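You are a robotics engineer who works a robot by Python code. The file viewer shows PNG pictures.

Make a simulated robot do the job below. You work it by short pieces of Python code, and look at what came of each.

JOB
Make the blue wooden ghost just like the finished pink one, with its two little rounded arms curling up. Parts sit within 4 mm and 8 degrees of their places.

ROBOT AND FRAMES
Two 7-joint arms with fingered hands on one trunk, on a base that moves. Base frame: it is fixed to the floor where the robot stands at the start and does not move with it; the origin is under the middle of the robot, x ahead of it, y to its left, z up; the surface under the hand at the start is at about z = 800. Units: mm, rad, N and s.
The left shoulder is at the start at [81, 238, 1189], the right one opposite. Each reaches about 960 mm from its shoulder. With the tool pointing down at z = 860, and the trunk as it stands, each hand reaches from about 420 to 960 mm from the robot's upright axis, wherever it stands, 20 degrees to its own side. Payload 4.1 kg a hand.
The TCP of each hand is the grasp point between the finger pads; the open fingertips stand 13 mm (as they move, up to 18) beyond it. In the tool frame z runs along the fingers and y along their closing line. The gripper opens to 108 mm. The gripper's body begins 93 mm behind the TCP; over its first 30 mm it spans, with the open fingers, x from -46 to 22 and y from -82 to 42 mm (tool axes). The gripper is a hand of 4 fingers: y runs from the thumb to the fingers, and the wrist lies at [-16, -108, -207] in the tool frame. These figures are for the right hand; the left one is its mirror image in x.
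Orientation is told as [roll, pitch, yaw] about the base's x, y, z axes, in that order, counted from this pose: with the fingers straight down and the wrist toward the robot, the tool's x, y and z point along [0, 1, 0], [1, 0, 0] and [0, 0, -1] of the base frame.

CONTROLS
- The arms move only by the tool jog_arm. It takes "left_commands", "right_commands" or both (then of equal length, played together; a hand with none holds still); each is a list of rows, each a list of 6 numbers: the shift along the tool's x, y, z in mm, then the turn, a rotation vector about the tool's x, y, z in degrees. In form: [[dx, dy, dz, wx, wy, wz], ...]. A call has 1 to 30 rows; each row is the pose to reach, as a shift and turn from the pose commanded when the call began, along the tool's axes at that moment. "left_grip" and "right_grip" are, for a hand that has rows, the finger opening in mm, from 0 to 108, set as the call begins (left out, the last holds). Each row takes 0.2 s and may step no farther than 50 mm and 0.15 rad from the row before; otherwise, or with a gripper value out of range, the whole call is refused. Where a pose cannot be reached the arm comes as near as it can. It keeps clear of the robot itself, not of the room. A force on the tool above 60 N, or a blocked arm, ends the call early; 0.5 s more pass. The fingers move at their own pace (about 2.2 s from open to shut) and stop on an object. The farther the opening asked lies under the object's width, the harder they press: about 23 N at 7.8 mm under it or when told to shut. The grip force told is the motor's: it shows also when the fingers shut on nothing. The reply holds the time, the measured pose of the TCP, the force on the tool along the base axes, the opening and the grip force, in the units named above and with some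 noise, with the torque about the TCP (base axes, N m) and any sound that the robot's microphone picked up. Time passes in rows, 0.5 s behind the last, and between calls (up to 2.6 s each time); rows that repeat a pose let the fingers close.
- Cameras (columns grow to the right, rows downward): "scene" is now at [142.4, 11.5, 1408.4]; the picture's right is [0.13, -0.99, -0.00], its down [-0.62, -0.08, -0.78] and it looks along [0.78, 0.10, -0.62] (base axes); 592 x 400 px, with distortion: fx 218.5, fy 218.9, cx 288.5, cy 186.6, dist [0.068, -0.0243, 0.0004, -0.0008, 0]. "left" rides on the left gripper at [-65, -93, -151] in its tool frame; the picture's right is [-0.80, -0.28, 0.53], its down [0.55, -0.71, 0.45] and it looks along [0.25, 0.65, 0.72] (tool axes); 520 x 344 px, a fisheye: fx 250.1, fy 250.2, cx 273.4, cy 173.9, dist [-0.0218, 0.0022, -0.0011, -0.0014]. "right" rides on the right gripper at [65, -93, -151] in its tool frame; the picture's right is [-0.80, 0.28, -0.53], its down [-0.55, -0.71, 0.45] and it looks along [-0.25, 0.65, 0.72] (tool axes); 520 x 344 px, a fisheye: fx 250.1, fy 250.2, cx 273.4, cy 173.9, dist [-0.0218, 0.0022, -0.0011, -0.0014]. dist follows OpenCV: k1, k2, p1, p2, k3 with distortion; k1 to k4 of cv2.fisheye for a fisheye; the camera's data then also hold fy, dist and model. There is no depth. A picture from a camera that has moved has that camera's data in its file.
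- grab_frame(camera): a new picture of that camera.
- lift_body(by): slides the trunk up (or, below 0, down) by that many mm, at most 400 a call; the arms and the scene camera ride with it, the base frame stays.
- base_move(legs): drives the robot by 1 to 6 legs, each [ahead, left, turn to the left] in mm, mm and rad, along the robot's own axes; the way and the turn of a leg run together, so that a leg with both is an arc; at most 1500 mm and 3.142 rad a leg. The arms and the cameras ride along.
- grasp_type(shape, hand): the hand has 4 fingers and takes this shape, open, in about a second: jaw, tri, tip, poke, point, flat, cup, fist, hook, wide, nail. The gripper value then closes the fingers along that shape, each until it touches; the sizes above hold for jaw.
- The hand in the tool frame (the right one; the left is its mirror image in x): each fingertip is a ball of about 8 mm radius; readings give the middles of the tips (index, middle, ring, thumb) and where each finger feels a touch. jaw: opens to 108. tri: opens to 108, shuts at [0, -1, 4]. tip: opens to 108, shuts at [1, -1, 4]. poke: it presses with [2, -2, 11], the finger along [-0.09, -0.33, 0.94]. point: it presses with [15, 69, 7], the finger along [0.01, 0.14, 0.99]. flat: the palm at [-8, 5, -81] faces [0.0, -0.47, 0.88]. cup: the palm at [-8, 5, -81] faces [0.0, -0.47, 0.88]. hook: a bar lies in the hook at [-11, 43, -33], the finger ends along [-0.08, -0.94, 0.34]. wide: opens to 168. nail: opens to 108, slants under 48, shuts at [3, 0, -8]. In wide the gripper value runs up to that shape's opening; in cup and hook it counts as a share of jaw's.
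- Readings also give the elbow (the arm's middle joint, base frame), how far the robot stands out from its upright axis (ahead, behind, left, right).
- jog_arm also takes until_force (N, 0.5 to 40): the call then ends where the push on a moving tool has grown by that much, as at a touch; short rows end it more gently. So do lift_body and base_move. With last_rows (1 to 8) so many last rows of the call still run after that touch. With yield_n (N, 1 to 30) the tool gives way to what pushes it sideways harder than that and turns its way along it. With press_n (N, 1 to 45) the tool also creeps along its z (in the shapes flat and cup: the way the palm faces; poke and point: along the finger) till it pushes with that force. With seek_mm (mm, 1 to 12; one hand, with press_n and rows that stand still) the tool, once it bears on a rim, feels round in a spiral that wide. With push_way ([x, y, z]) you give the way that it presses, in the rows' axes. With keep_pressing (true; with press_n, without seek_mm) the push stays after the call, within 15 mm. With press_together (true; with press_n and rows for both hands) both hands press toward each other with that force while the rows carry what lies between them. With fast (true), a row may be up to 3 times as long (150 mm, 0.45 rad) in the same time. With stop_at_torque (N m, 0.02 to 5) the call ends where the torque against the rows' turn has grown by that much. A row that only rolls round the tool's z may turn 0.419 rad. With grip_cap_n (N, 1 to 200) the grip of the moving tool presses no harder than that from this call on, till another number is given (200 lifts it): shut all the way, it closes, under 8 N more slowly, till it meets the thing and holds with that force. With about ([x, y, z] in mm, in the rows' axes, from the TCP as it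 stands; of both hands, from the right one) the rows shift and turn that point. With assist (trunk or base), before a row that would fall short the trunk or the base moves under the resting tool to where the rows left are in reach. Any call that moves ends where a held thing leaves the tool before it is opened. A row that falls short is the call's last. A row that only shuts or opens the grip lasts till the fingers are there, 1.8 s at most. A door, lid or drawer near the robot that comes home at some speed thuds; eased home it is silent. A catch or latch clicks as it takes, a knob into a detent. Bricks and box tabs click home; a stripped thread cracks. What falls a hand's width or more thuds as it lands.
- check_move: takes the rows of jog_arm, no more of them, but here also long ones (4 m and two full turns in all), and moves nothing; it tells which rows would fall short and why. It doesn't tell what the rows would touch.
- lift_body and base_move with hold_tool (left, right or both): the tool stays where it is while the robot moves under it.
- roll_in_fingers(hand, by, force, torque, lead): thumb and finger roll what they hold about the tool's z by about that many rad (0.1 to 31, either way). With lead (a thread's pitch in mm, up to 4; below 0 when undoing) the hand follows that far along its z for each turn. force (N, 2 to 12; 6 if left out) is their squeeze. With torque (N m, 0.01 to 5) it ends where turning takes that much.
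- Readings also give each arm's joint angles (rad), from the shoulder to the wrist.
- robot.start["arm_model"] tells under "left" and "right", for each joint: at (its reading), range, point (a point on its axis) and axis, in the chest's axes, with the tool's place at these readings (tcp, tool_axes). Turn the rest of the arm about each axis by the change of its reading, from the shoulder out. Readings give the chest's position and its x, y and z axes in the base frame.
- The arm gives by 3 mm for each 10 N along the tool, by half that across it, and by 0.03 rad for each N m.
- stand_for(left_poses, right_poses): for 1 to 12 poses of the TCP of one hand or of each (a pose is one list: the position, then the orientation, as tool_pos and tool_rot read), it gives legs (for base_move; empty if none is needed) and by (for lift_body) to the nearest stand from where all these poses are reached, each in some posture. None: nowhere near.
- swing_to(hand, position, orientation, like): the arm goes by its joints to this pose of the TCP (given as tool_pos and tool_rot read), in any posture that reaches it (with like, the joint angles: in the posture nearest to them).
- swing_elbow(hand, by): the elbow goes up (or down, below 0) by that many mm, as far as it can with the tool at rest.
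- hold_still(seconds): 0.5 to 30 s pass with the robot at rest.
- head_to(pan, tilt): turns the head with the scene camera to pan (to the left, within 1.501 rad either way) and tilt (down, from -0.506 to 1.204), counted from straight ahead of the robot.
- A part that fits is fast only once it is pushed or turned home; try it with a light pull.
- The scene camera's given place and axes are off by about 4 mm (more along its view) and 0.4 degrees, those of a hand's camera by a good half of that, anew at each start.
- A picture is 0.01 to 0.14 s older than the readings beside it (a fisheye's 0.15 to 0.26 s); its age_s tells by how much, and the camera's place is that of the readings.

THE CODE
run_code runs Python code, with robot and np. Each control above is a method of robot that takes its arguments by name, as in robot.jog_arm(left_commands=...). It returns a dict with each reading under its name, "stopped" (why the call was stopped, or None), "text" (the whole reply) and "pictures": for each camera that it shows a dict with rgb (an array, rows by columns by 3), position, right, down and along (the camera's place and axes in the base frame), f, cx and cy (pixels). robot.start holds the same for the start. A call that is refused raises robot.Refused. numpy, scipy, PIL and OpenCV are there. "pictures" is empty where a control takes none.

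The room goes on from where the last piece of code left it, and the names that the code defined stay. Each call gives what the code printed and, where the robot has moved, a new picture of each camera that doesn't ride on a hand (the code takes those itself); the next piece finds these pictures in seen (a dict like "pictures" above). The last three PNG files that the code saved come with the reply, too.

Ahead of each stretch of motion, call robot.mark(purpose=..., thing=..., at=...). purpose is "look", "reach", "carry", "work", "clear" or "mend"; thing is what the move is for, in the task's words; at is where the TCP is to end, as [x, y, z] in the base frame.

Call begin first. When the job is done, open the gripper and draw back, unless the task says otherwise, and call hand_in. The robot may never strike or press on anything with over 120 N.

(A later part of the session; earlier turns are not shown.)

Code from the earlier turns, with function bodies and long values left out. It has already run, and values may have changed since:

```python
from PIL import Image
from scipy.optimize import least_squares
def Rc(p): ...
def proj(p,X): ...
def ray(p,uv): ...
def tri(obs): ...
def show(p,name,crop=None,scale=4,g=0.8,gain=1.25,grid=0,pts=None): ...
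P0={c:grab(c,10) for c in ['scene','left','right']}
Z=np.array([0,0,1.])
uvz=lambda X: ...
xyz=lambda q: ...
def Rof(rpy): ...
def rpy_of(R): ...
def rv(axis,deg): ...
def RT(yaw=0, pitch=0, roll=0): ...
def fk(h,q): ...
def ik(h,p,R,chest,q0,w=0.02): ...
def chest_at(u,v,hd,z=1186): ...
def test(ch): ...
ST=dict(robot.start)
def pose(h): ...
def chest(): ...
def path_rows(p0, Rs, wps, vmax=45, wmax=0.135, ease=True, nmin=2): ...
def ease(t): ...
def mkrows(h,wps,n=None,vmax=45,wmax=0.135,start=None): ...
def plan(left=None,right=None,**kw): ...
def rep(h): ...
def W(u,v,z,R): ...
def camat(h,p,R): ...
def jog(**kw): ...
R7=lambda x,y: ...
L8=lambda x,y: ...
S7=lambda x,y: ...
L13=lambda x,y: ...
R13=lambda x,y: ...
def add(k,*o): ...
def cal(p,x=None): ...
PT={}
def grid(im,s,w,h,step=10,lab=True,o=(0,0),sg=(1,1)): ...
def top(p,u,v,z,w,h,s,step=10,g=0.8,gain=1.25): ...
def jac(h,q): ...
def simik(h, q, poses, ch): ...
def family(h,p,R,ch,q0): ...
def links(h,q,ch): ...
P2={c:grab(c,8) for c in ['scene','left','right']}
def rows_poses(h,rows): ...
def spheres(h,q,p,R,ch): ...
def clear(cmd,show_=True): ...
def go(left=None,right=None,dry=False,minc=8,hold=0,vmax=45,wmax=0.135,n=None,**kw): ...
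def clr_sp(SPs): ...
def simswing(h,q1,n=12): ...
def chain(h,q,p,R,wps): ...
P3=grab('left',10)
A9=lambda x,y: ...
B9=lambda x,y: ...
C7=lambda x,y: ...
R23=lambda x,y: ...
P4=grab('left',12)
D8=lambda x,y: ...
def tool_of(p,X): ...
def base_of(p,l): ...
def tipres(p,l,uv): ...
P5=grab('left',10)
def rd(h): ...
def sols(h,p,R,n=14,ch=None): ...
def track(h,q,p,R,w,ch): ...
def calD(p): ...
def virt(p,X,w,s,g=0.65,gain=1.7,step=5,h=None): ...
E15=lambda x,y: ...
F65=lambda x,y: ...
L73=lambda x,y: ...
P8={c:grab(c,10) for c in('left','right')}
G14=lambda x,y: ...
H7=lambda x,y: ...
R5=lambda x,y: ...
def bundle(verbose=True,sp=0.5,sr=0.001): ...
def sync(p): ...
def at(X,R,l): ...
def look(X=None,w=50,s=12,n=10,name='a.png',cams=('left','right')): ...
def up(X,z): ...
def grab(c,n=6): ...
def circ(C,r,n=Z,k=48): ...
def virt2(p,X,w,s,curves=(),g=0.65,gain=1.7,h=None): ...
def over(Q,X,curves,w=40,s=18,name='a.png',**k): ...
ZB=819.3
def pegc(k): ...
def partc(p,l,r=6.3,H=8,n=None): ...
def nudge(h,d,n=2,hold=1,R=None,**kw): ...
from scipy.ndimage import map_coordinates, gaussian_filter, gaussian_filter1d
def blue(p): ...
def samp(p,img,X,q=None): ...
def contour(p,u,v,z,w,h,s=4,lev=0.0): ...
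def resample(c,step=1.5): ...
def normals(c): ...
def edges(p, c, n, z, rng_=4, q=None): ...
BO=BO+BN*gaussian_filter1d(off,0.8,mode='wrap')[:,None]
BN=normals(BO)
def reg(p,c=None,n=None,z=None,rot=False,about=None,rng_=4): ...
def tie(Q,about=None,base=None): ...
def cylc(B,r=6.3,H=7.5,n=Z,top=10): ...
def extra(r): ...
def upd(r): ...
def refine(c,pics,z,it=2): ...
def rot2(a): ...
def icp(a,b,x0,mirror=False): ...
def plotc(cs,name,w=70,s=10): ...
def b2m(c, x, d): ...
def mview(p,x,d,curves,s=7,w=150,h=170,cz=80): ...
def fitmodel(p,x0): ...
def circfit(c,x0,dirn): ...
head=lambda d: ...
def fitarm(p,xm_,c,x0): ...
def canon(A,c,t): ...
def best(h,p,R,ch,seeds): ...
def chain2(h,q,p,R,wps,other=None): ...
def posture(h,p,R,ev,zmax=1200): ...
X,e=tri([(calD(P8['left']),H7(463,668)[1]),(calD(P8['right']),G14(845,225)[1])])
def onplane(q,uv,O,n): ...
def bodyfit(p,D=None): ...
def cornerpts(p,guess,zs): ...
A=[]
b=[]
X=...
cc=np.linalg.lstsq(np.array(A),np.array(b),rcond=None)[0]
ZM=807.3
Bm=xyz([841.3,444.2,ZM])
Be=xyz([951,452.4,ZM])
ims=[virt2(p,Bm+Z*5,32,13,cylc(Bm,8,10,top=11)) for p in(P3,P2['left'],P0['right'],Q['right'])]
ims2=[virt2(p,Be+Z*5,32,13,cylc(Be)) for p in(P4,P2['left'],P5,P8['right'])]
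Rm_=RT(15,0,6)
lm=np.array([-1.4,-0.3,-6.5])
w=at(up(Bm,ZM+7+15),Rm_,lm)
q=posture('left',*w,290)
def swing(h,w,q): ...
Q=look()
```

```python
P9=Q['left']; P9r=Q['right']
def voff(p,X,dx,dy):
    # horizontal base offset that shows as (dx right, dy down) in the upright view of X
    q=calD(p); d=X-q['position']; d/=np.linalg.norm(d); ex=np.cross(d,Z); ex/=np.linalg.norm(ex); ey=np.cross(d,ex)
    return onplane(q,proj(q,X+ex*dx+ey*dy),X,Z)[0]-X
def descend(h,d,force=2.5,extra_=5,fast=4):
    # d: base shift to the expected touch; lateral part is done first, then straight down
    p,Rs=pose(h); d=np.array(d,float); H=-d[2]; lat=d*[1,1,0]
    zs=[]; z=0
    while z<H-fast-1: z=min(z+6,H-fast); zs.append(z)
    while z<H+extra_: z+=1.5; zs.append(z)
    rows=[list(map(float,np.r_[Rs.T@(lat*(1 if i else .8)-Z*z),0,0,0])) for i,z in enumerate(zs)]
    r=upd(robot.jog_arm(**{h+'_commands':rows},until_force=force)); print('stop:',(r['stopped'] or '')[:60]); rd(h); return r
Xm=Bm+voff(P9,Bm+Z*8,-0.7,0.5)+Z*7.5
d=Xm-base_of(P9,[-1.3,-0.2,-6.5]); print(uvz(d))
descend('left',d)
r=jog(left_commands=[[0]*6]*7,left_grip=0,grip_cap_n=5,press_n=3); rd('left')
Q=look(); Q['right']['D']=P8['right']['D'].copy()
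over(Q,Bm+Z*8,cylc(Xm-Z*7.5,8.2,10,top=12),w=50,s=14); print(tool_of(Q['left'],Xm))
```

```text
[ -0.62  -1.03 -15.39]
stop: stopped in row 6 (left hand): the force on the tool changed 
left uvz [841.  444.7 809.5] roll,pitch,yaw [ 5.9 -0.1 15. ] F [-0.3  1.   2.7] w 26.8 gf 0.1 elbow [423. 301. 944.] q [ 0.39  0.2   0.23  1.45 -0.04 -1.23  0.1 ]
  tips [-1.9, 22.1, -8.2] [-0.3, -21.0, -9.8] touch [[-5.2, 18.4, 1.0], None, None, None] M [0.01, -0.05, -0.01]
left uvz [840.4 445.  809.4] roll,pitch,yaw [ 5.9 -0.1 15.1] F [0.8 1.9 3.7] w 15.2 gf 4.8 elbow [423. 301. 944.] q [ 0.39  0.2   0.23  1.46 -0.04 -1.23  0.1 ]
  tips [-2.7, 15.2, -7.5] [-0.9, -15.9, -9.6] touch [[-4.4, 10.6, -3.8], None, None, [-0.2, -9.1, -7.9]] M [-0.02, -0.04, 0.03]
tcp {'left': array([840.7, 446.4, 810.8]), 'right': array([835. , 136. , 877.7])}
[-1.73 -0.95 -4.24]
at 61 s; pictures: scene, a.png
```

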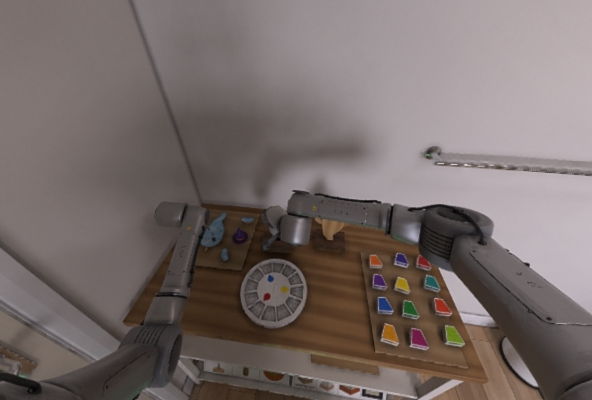

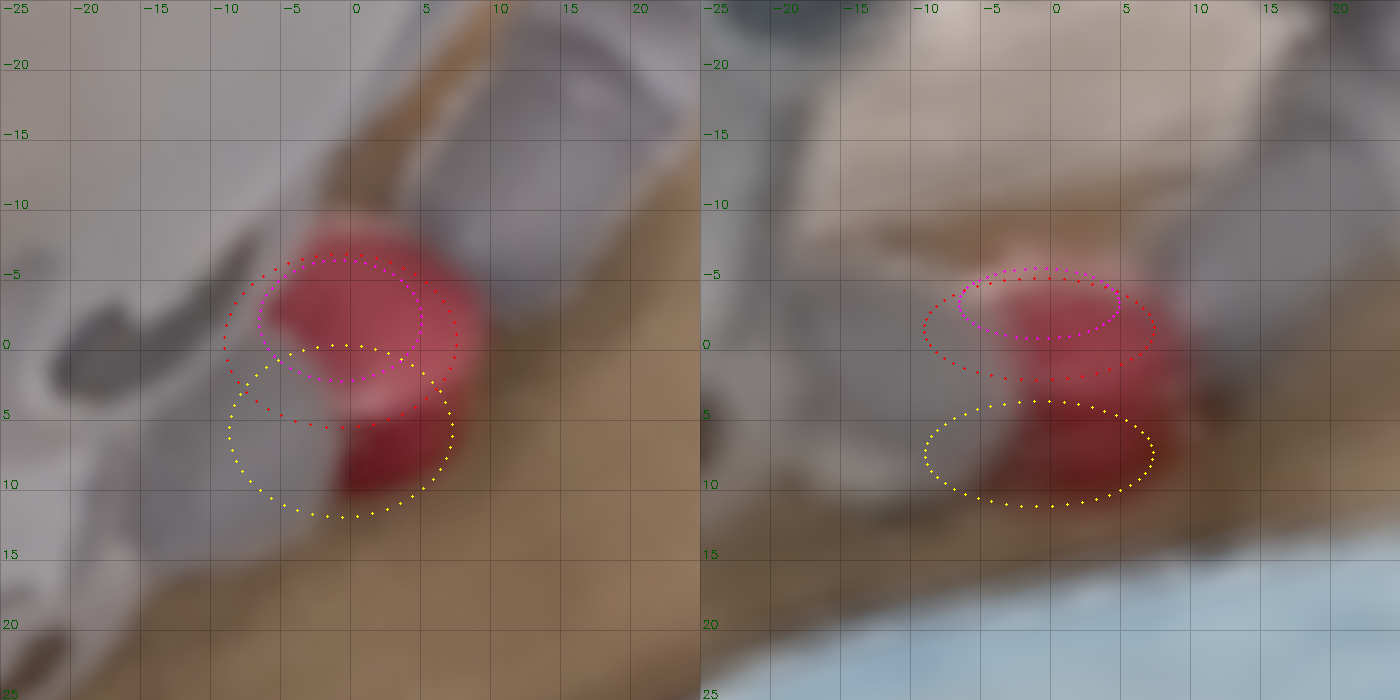

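```python
BO0=BO.copy(); PEG0={k:uvz(PT[k])[:2].copy() for k in('he1','he2','hm','h1','h2')}; A0=PEG0['he2'].copy(); BODY=np.zeros(3)
def b2w(c): return (np.array(c)-A0)@rot2(BODY[2]).T+A0+BODY[:2]
def w2b(c): return (np.array(c)-A0-BODY[:2])@rot2(BODY[2])+A0
def setbody(x):
    global BO,BN,BODY
    BODY=np.array(x,float); BO=b2w(BO0); BN=normals(BO)
    for k in PEG0: PT[k]=xyz([*b2w(PEG0[k]),822])
def seebody(p):
    x,n,sd=reg(p,rot=True,about=PT['he2']); return BODY+x[[0,1,3]],n,round(sd,2)
for i in range(2): setbody(seebody(P9)[0])
print(BODY,seebody(P9),seebody(P9r),seebody(Q['right']),seebody(Q['left']))
# sharpen the outline with this full view
e=np.nan_to_num(edges(P9,BO,BN,ZB)); print('outline diff',e.mean(),e.std()); BO0=w2b(BO+BN*0.6*gaussian_filter1d(e,0.8,mode='wrap')[:,None]); setbody(BODY)
Image.fromarray(np.hstack([virt2(P9,PT[k],16,22,pegc(k)+(cylc(up(PT[k],ZB)) if k=='he2' else []),g=.9,gain=1.3) for k in PEG0])).save('a.png')
```

```text
[-3.94  0.11 -0.55] (array([-3.93,  0.11, -0.55]), 285, 0.6) (array([-1.87,  0.32, -0.85]), 137, 0.38) (array([-1.15,  0.13, -0.77]), 144, 0.32) (array([-0.96,  0.43, -0.46]), 284, 0.36)
outline diff -0.8355912542587893 0.4816599932638832
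at 61 s; pictures: a.png
```

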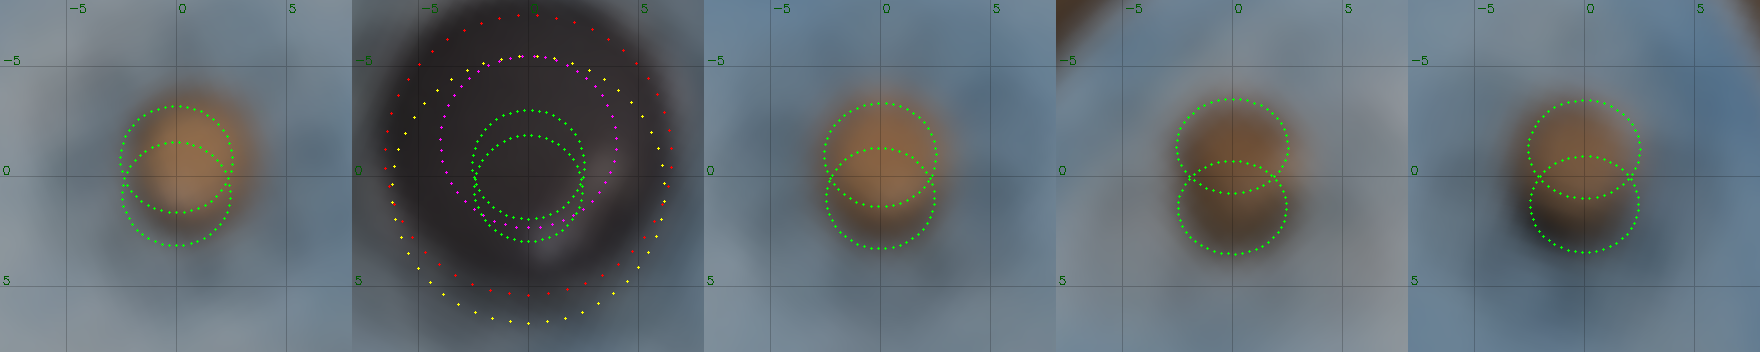

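```python
BO0=w2b(BO-BN*0.6*gaussian_filter1d(e,0.8,mode='wrap')[:,None])
setbody([-1.0,0.4,-0.55])
def tie3(p,sz=1.5,setrot=True,c=None,z=None,quiet=False):
    # shift the camera so that the body's outline is where the model has it; returns the turn of the body
    if 'D' not in p: p['D']=P8['right']['D'].copy() if (p['cam']=='right' and RSTAT) else np.zeros(6)
    tot=np.zeros(3)
    for it in range(3):
        C_=uvz(calD(p)['position']); H=C_[2]-ZB; e=edges(p,BO,BN,ZB); ok=np.isfinite(e); a=uvz(PT['hm'])[:2]
        A=np.c_[BN,((BO-C_[:2])*BN).sum(1)/H,(-(BO-a)[:,1]*BN[:,0]+(BO-a)[:,0]*BN[:,1])*np.pi/180,np.ones(len(BO))]
        s=least_squares(lambda x:np.r_[(A[ok]@x-e[ok])/0.5,(x[2]+tot[2])/sz,x[4]/(0.1 if p['cam']=='left' else .2)*2],np.zeros(5),loss='soft_l1',f_scale=1); x=s.x
        tot+=x[:3]; p['D']=p['D'].copy(); p['D'][:3]-=Rc(p).T@xyz(x[:3])
        if setrot and p['cam']=='left':
            hm=b2w(PEG0['hm']); b=BODY.copy(); b[2]+=x[3]; setbody(b); b[:2]+=hm-b2w(PEG0['hm']); setbody(b)
    p['shift']=p.get('shift',0)-xyz(tot)
    if 'tcp' in p: p['tcpc']=p['tcp']+p['shift']
    if not quiet: print(p['cam'],'camera shifted by',(-tot).round(2),'rot',round(x[3],2),'bias',round(x[4],2),'n',ok.sum(),'sd',round(np.std(s.fun)*.5,2),'BODY',BODY)
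RSTAT=True
tie3(P9,sz=10); tie3(Q['left']); tie3(Q['right'],sz=.5)
ims=[np.hstack([virt2(p,PT[k],16,22,pegc(k)+(cylc(up(PT[k],ZB)) if k=='he2' else []),g=.9,gain=1.3) for k in PEG0]) for p in(P9,Q['left'],Q['right'])]
Image.fromarray(np.vstack(ims)).save('a.png')
over(Q,Bm+Z*8,cylc(Bm+xyz([.8,0,0]),8.2,10,top=12),w=40,s=16,name='b.png')
```

```text
left camera shifted by [ 1.85 -0.08  2.81] rot -0.0 bias 0.01 n 285 sd 0.21 BODY [-0.95  0.32 -0.36]
left camera shifted by [ 0.56  0.13 -1.34] rot 0.0 bias -0.13 n 285 sd 0.19 BODY [-1.01  0.41 -0.58]
right camera shifted by [-0.68 -1.02  0.94] rot -0.14 bias -0.02 n 142 sd 0.22 BODY [-1.01  0.41 -0.58]
at 61 s; pictures: a.png, b.png
```

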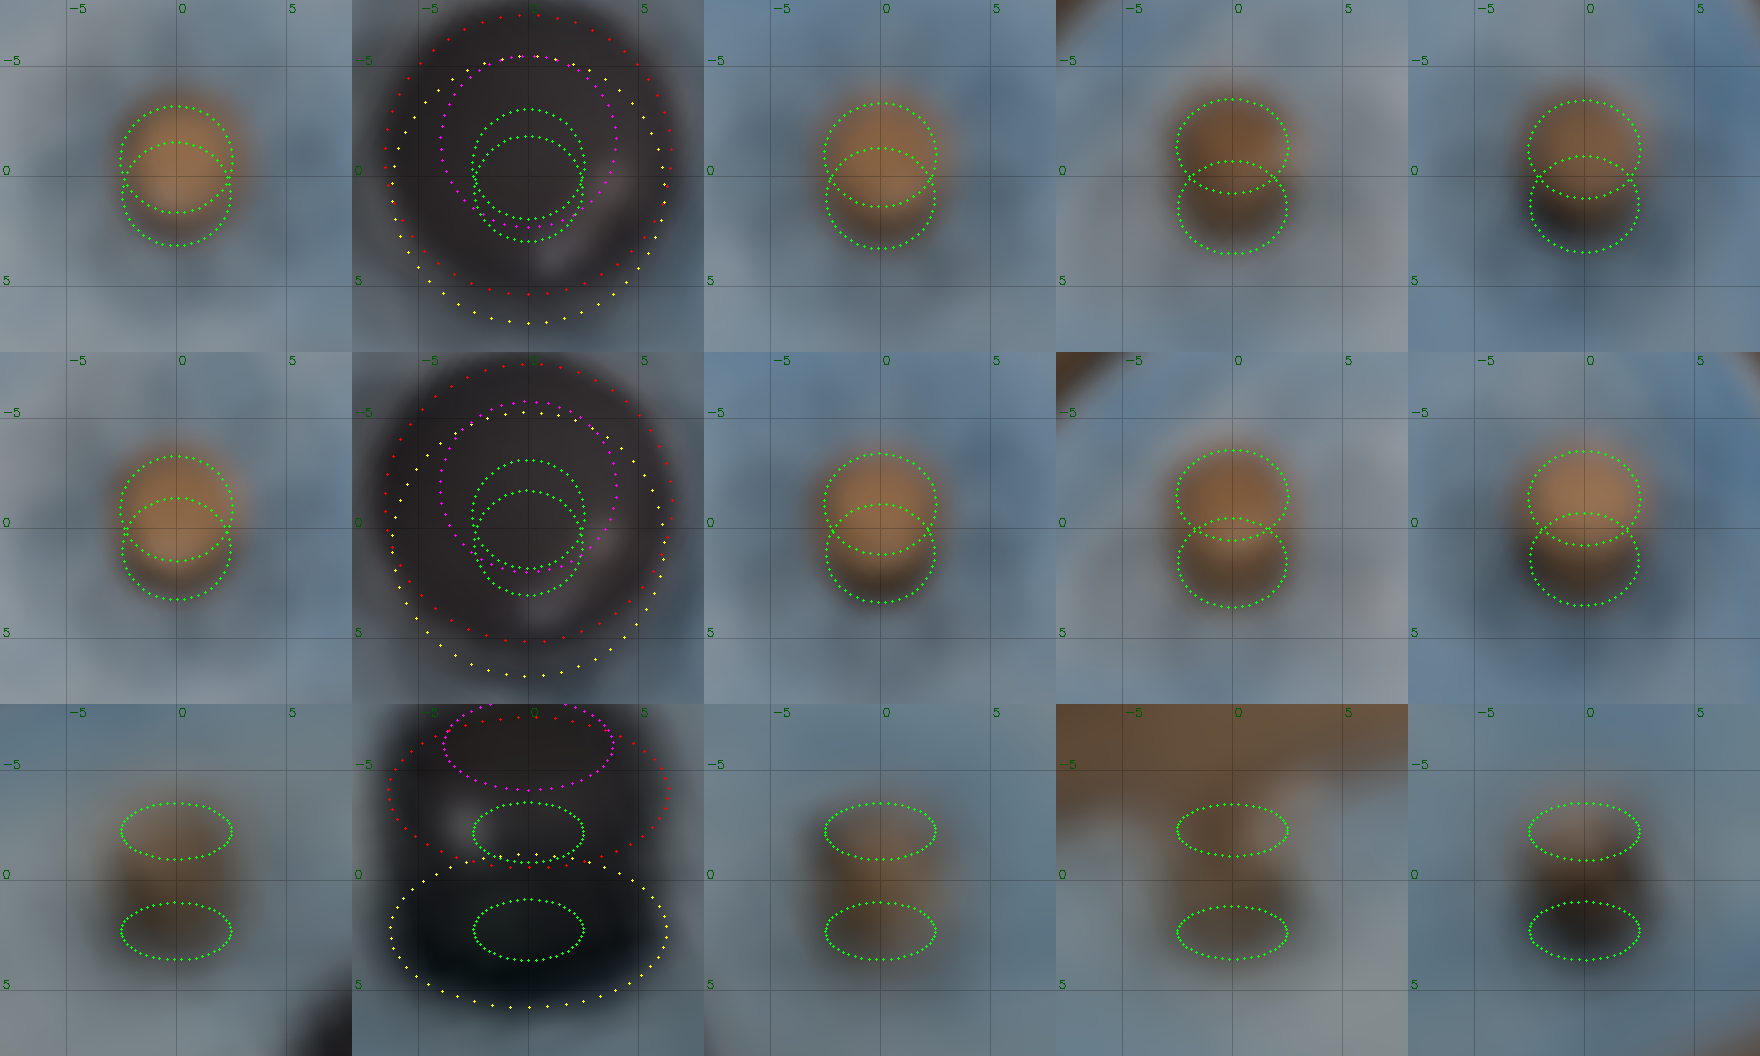

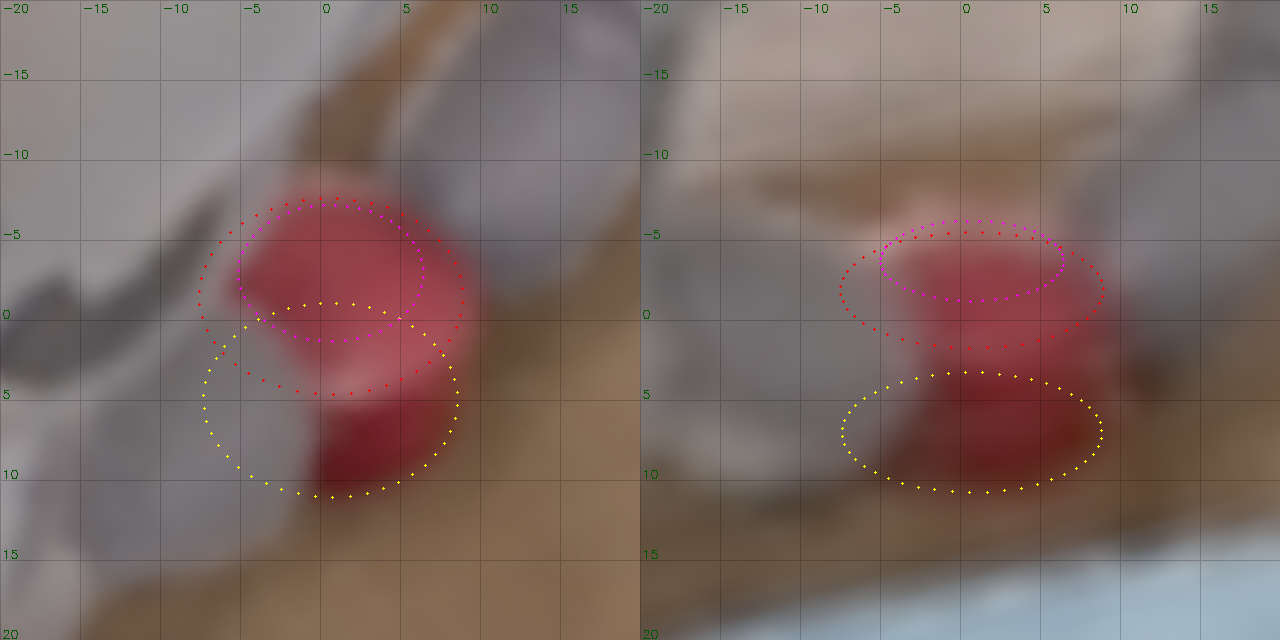

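```python
def tcl(p,X): return (np.array(X)-p['tcpc'])@p['R']
def bas(p,l): return p['tcpc']+p['R']@np.array(l,float)
def syncc(p): ST[p['cam']+'_tool_pos']=p['tcpc'].tolist()
lm=tcl(Q['left'],Bm+xyz([1.2,-0.3,0])); print(lm,uvz(Q['left']['tcpc'])); syncc(Q['left'])
robot.mark(purpose='carry',thing='red mouth',at=up(PT['hm'],822).tolist())
pL,RL=pose('left'); Rp=RT(-8,0,6)
# the press has left the aim about 1.5 mm under the hand
go(left=[(pL+Z*10,RL),(pL+Z*26,RL),at(up(PT['hm'],838)+xyz([2,25,0]),RT(-2,0,6),lm),at(up(PT['hm'],836),Rp,lm),at(up(PT['hm'],830.5),Rp,lm)],hold=2)
def look2(sz=1.5):
    Q=look(); tie3(Q['left'],sz=sz); tie3(Q['right'],sz=.5); syncc(Q['left']); return Q
Q=look2(); B=bas(Q['left'],lm); print(uvz(B-PT['hm']),B[2])
over(Q,up(PT['hm'],831),pegc('hm')+cylc(B,8.2,10,top=12),w=40,s=18)
```

```text
[-3.09  0.48  1.81] [841.29 446.56 809.42]
left 8 rows {'lwall': (20, 'hand', 0), 'bwall': (141, 'fing', 0), 'table': (62, 'fing', 0), 'lever': (104, 'elbow', 3), 'model': (314, 'cam', 5)} maxerr 0.0 0.0 q [ 0.34  0.2   0.12  1.64  0.19 -1.33 -0.19] elbow [407. 304. 936.]
arms (np.float64(132.41575190030943), 'cam', 'cam', 5)
left uvz [828.1 367.6 833.2] roll,pitch,yaw [ 5.7 -0.  -7.9] F [0.1 0.2 0.3] w 14.6 gf 4.8 elbow [404. 309. 935.] q [ 0.32  0.23  0.1   1.67  0.21 -1.33 -0.15]
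  tips [[-3.2, 15.5, -7.1], [8.8, -3.1, -60.7], [26.5, -5.9, -69.8], [-0.9, -15.9, -9.6]]
tcp {'left': array([827.6, 368.1, 832. ]), 'right': array([835.1, 136.1, 877.6])}
left camera shifted by [-0.1   0.56  0.07] rot -0.0 bias -0.0 n 169 sd 0.12 BODY [-1.01  0.42 -0.59]
right camera shifted by [-1.07 -1.53  1.47] rot -0.18 bias -0.05 n 140 sd 0.24 BODY [-1.01  0.42 -0.59]
[-1.03 -0.42  7.93] 829.9274812740202
at 63 s; pictures: scene, a.png
```

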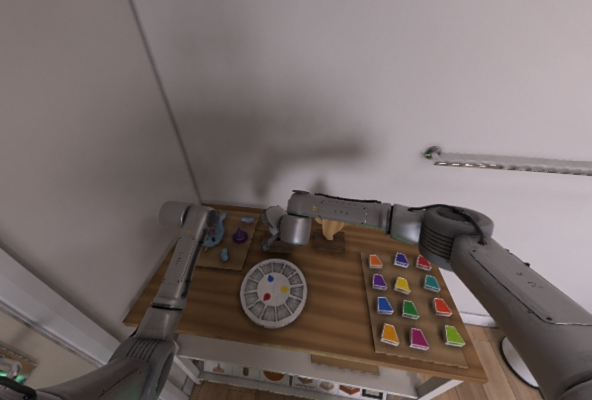

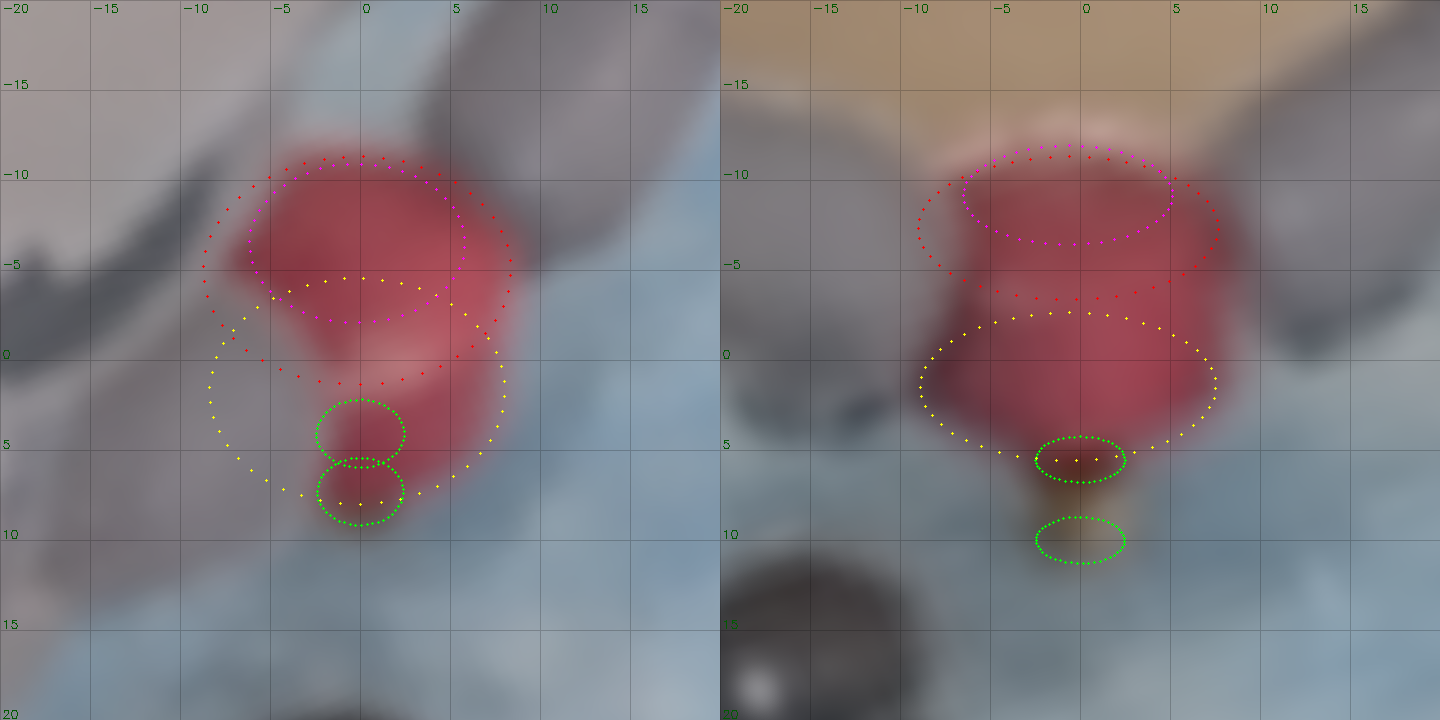

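```python
descend('left',xyz([0.85,0.4,-10.6]),force=3,extra_=2,fast=7)
Q=look2(); B=bas(Q['left'],lm); print(uvz(B-PT['hm']),B[2])
over(Q,up(PT['hm'],826),pegc('hm')+cylc(B,8.2,10,top=12),w=50,s=14)
```

```text
stop: stopped in row 5 (left hand): the force on the tool changed 
left uvz [831.1 367.2 826.6] roll,pitch,yaw [ 5.7 -0.  -7.9] F [0.1 0.  0. ] w 16.6 gf 5.0 elbow [402. 309. 935.] q [ 0.32  0.23  0.1   1.65  0.21 -1.32 -0.16]
  tips [-3.0, 14.6, -9.1] [-0.9, -15.9, -9.6] touch [[-2.6, 9.0, -8.1], None, None, [-1.1, -10.4, -8.0]] M [0.0, 0.0, -0.02]
tcp {'left': array([829. , 369.8, 826.6]), 'right': array([835.1, 136.2, 877.5])}
left camera shifted by [ 0.18 -0.97  0.07] rot 0.0 bias -0.01 n 169 sd 0.14 BODY [-1.05  0.48 -0.74]
right camera shifted by [-0.75 -1.56  1.21] rot -0.06 bias -0.12 n 134 sd 0.2 BODY [-1.05  0.48 -0.74]
[ 0.67 -0.28  2.58] 824.5835702029967
at 64 s; pictures: scene, a.png
```

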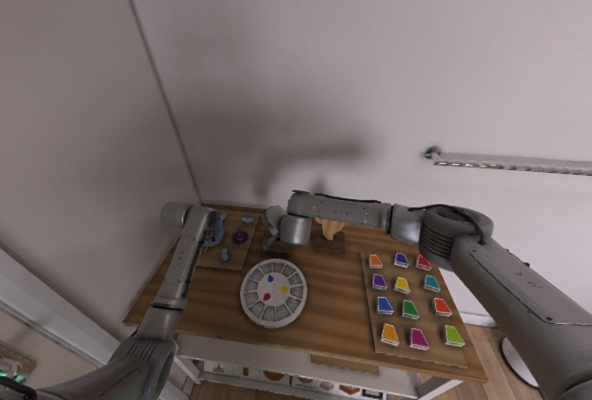

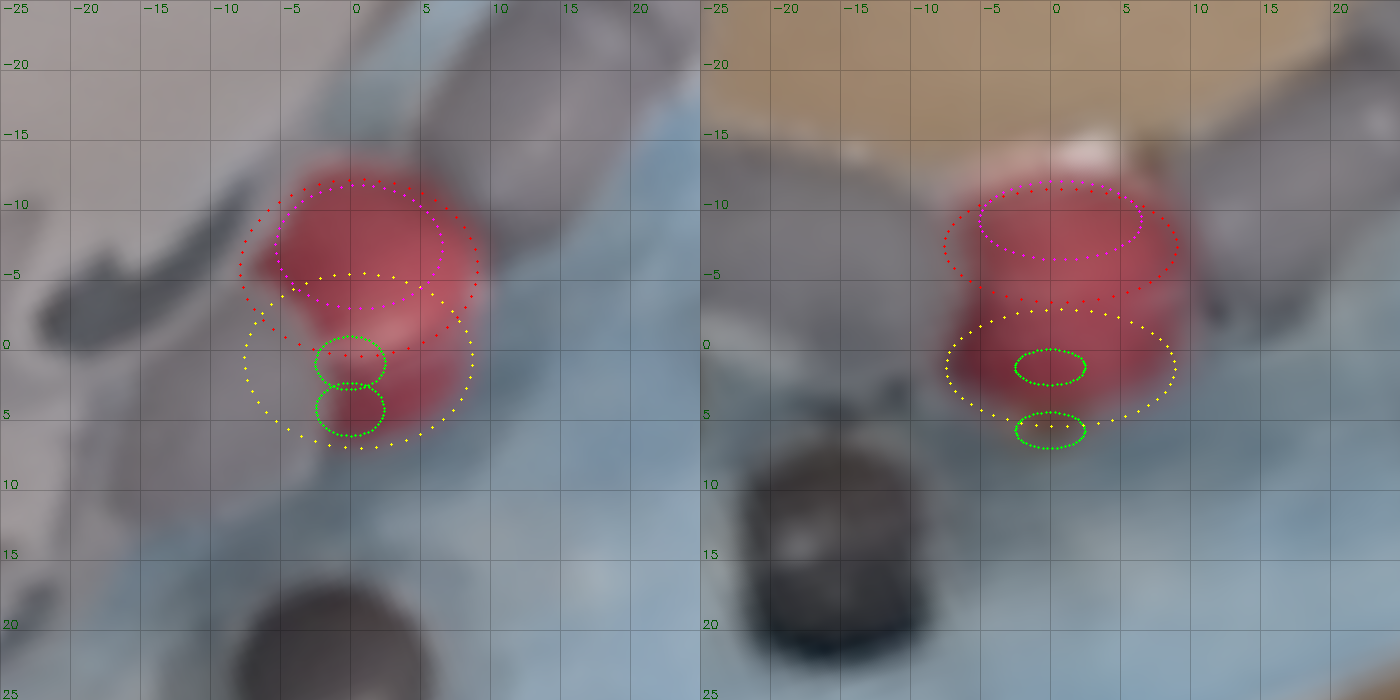

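```python
nudge('left',xyz([-0.8,0.4,1.2]),n=1,hold=2)
Q=look2(); B=bas(Q['left'],lm); print(uvz(B-PT['hm']),B[2])
over(Q,up(PT['hm'],826),pegc('hm')+cylc(B,8.2,10,top=12),w=40,s=18)
```

```text
left uvz [827.6 368.9 825.9] roll,pitch,yaw [ 5.7 -0.  -7.9] F [-0.5 -0.4 -0.1] w 15.1 gf 3.3 elbow [399. 309. 937.] q [ 0.32  0.23  0.1   1.66  0.21 -1.32 -0.16]
  tips [-2.3, 14.4, -7.8] [-0.9, -15.9, -9.6] touch [[-2.6, 9.2, -8.0], None, None, [-1.4, -9.1, -7.8]] M [-0.02, -0.01, 0.03]
tcp {'left': array([827.8, 369.7, 826.8]), 'right': array([835.1, 136. , 877.6])}
left camera shifted by [ 0.32 -0.44  0.93] rot -0.0 bias 0.01 n 164 sd 0.14 BODY [-1.02  0.43 -0.62]
right camera shifted by [-0.97 -1.83  1.52] rot -0.21 bias -0.09 n 137 sd 0.22 BODY [-1.02  0.43 -0.62]
[-0.39  0.16  3.65] 825.6478391295876
at 65 s; pictures: scene, a.png
```

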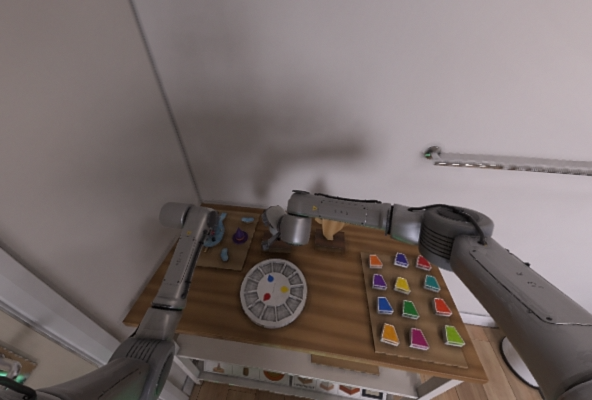

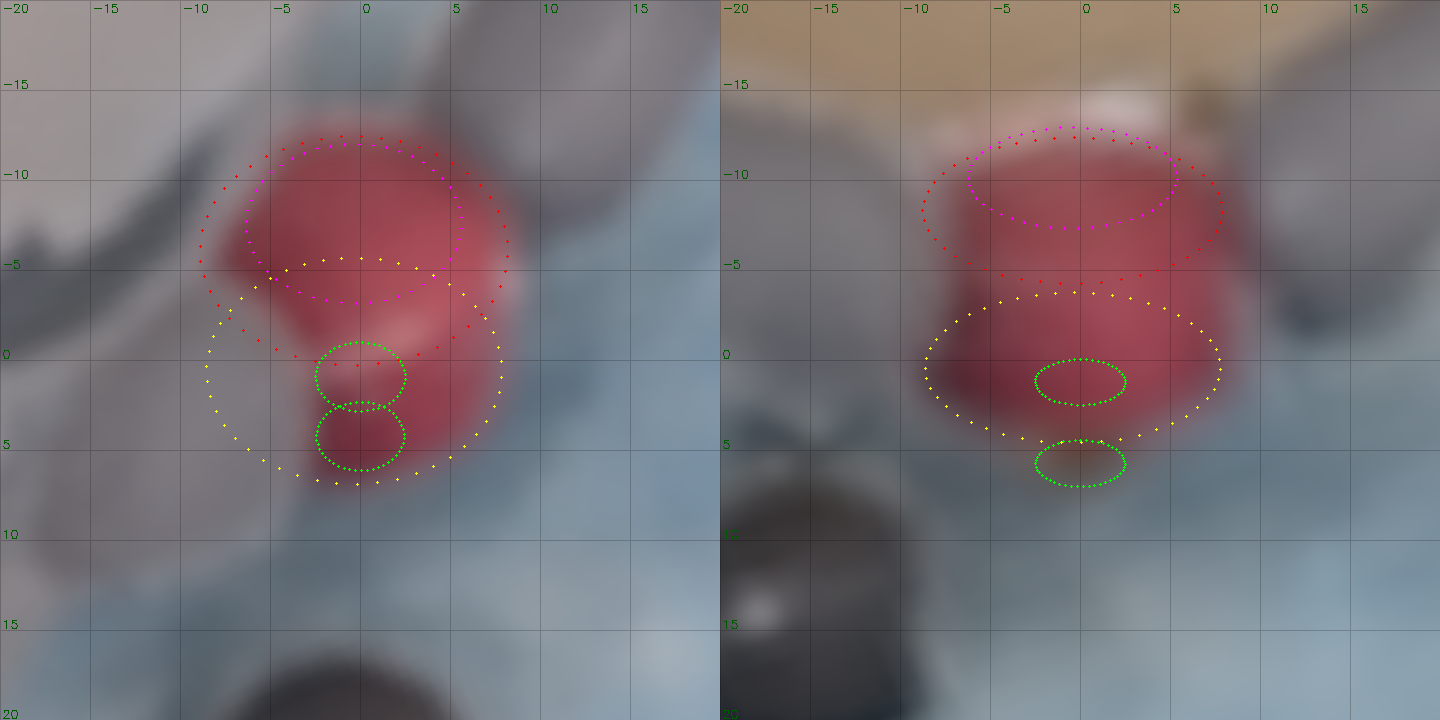

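```python
descend('left',xyz([-0.1,0,-6.3]),force=3,extra_=2.5,fast=7)
Q=look2(); B=bas(Q['left'],lm); print(uvz(B-PT['hm']),B[2])
over(Q,up(PT['hm'],826),pegc('hm')+cylc(B,8.2,10,top=12),w=50,s=14)
```

```text
stop: stopped in row 6 (left hand): the force on the tool changed 
left uvz [828.2 367.7 821.1] roll,pitch,yaw [ 5.7 -0.  -7.8] F [-0.3 -0.2  1.9] w 15.0 gf 5.4 elbow [399. 308. 935.] q [ 0.31  0.22  0.1   1.64  0.21 -1.3  -0.16]
  tips [-2.9, 14.2, -7.2] [-0.2, -15.4, -9.5] touch [[-3.0, 9.5, -7.5], None, None, [0.4, -9.5, -9.5]] M [0.02, 0.01, 0.02]
tcp {'left': array([827. , 368. , 820.4]), 'right': array([835. , 136.1, 877.6])}
left camera shifted by [0.93 1.18 0.71] rot -0.0 bias -0.01 n 178 sd 0.15 BODY [-1.02  0.44 -0.65]
right camera shifted by [-0.89 -2.15  1.54] rot -0.11 bias -0.1 n 134 sd 0.21 BODY [-1.02  0.44 -0.65]
[-0.56  0.09 -3.  ] 818.9980709960016
at 67 s; pictures: scene, a.png
```

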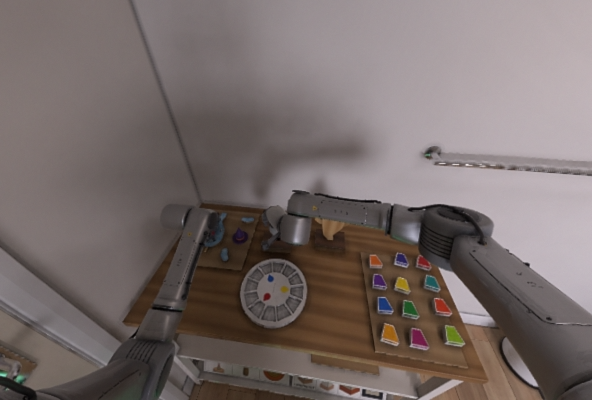

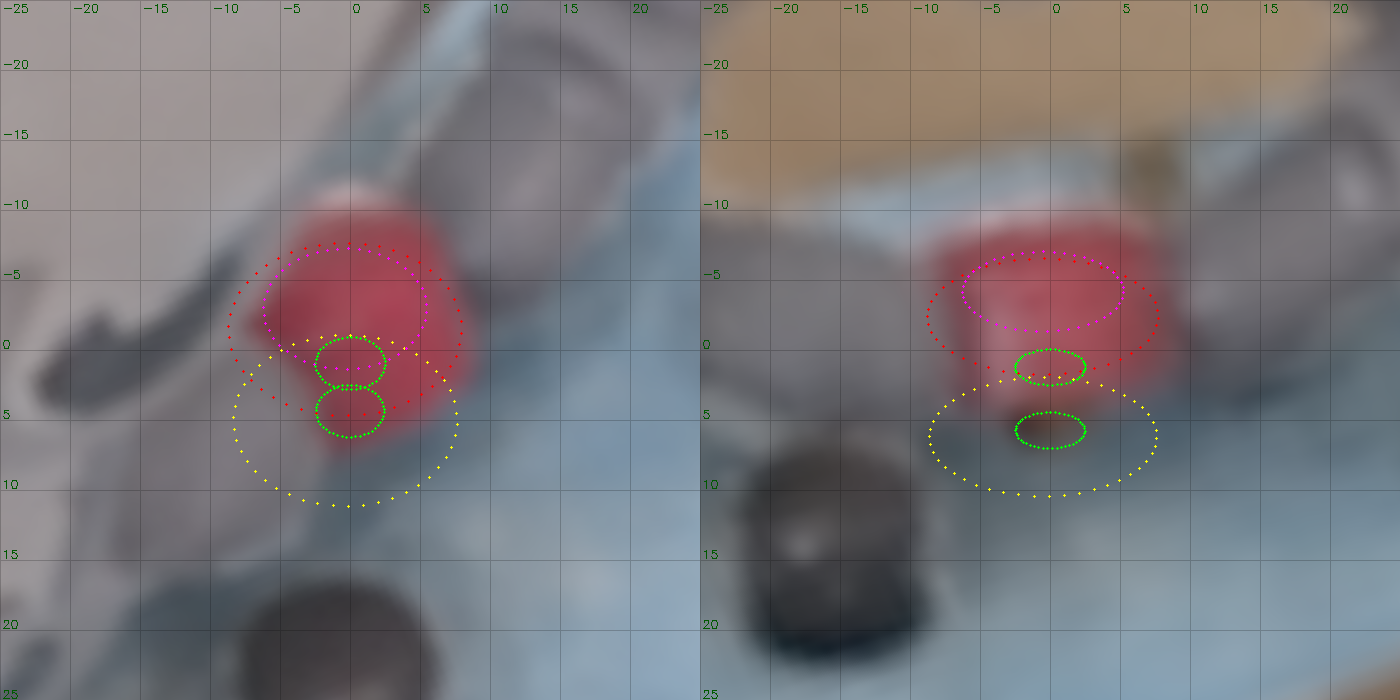

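```python
Qt=Q
Image.fromarray(np.hstack([virt2(Q[c],up(PT['hm'],828),40,19,(),g=.8,gain=1.5) for c in Q])).save('a.png')
def red(p):
    a=p['rgb'].astype(float); q=dict(p); r_=(a[...,0]-a[...,1])/(a[...,0]+a[...,1]+20); q['rgb']=np.dstack([np.clip(r_*600,0,255)]*3); return q
Image.fromarray(np.hstack([virt2(red(Q[c]),up(PT['hm'],828),40,19,pegc('hm'),g=1,gain=1) for c in Q])).save('b.png')
```

```text
at 67 s; pictures: a.png, b.png
```

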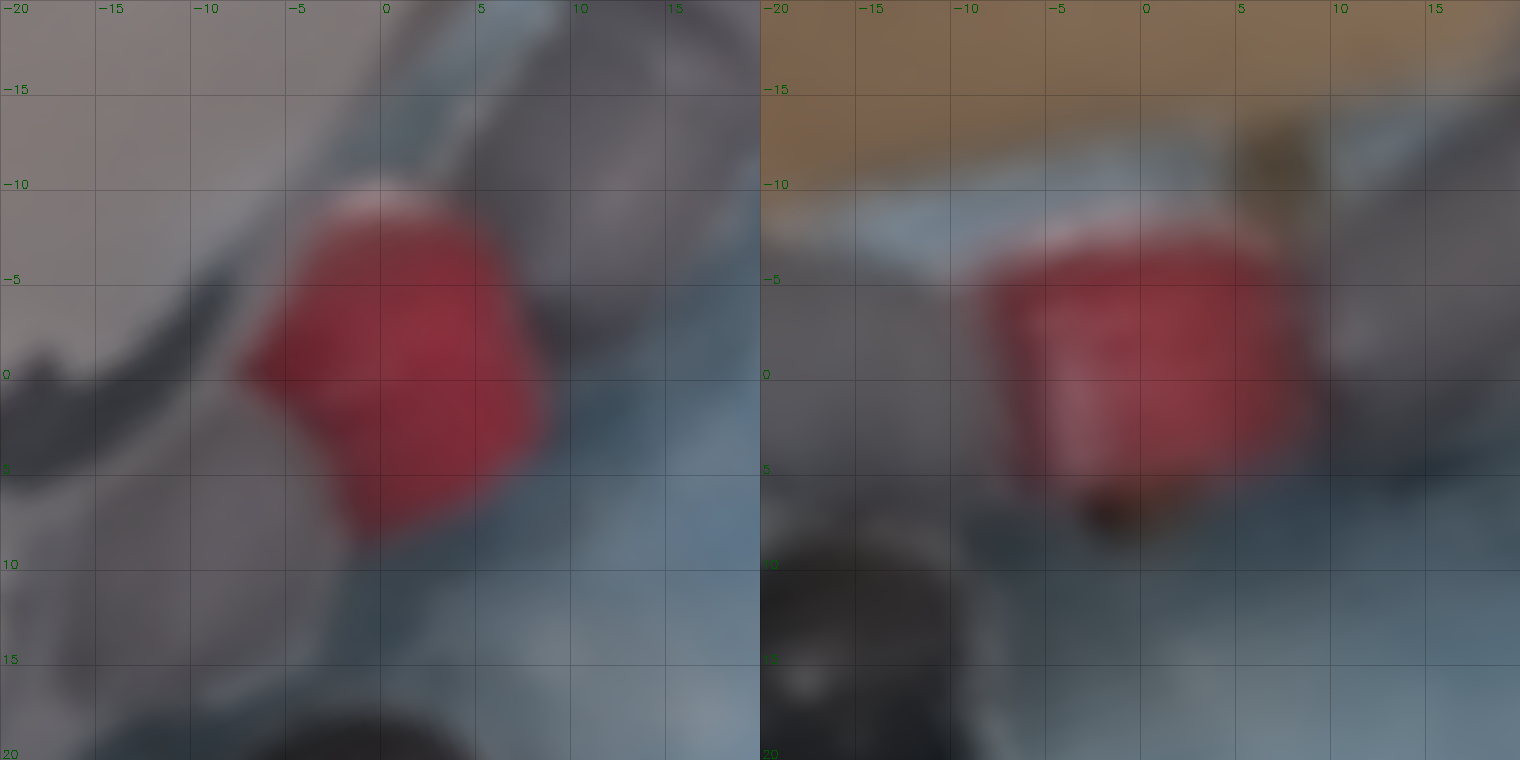

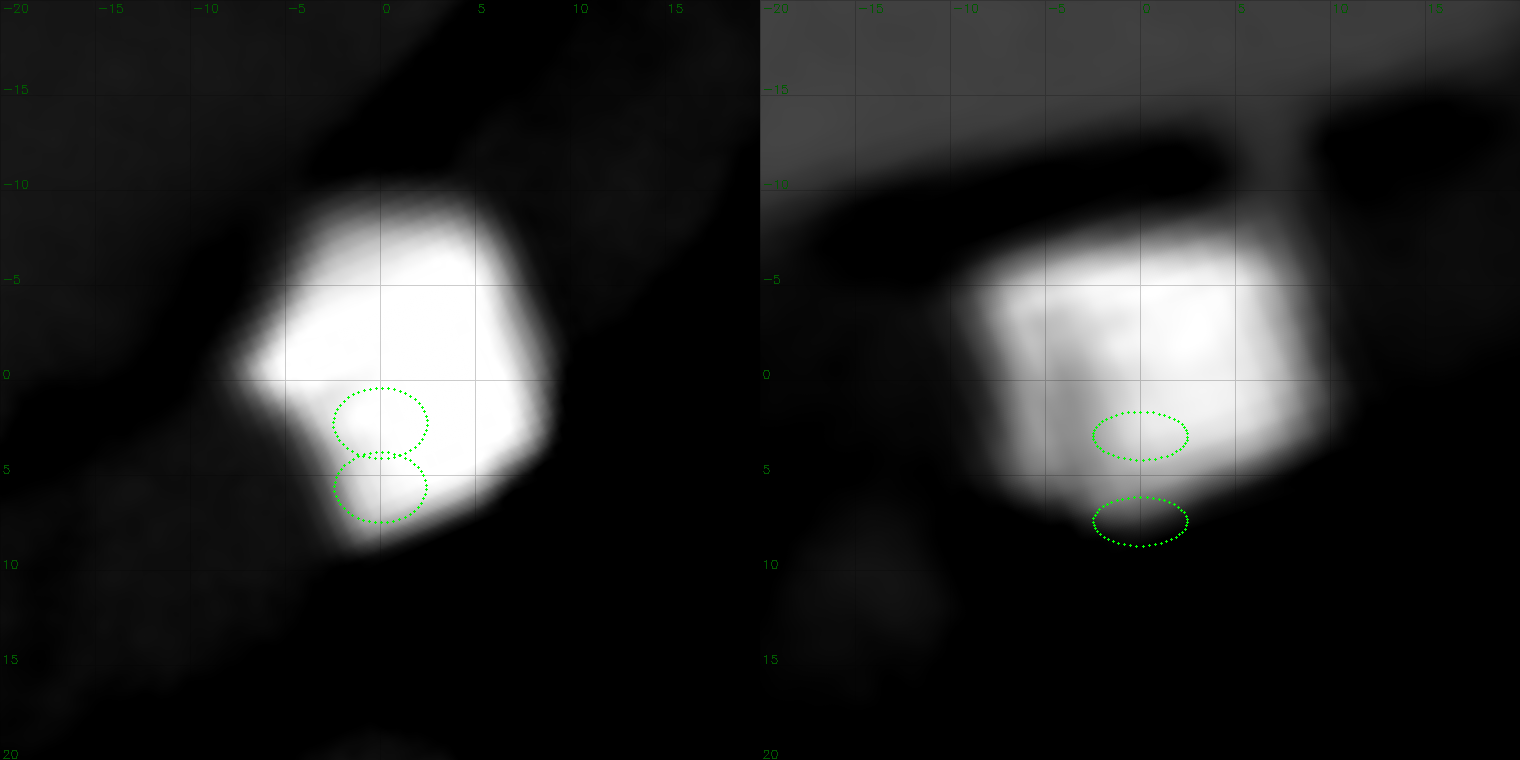

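```python
robot.mark(purpose='mend',thing='red mouth',at=up(PT['hm'],822).tolist())
nudge('left',xyz([-0.3,-1.8,0]),n=3,hold=2)
Q=look2()
Image.fromarray(np.vstack([np.hstack([virt2(Q[c],up(PT['hm'],828),40,17,(),g=.7,gain=1.6,h=32) for c in Q]),np.hstack([virt2(red(Q[c]),up(PT['hm'],828),40,17,pegc('hm'),g=1,gain=1,h=32) for c in Q])])).save('a.png')
print(uvz(bas(Q['left'],[-1.5,-.6,-8])-PT['hm']))
```

```text
left uvz [827.1 366.3 821.2] roll,pitch,yaw [ 5.7 -0.  -7.9] F [-0.6  0.8  1.3] w 15.2 gf 3.0 elbow [399. 308. 935.] q [ 0.31  0.22  0.1   1.64  0.2  -1.31 -0.16]
  tips [-2.4, 15.2, -8.3] [-1.1, -16.1, -9.4] touch [[-1.8, 9.5, -6.8], None, None, [0.3, -9.0, -9.2]] M [-0.06, 0.0, 0.03]
tcp {'left': array([827.4, 368.1, 821.1]), 'right': array([835.1, 136. , 877.6])}
left camera shifted by [ 0.35 -0.05  0.15] rot 0.0 bias -0.01 n 169 sd 0.14 BODY [-1.02  0.43 -0.62]
right camera shifted by [-1.36 -1.93  1.95] rot 0.01 bias -0.04 n 134 sd 0.25 BODY [-1.02  0.43 -0.62]
[-1.75 -0.31  7.05]
at 68 s; pictures: scene, a.png
```

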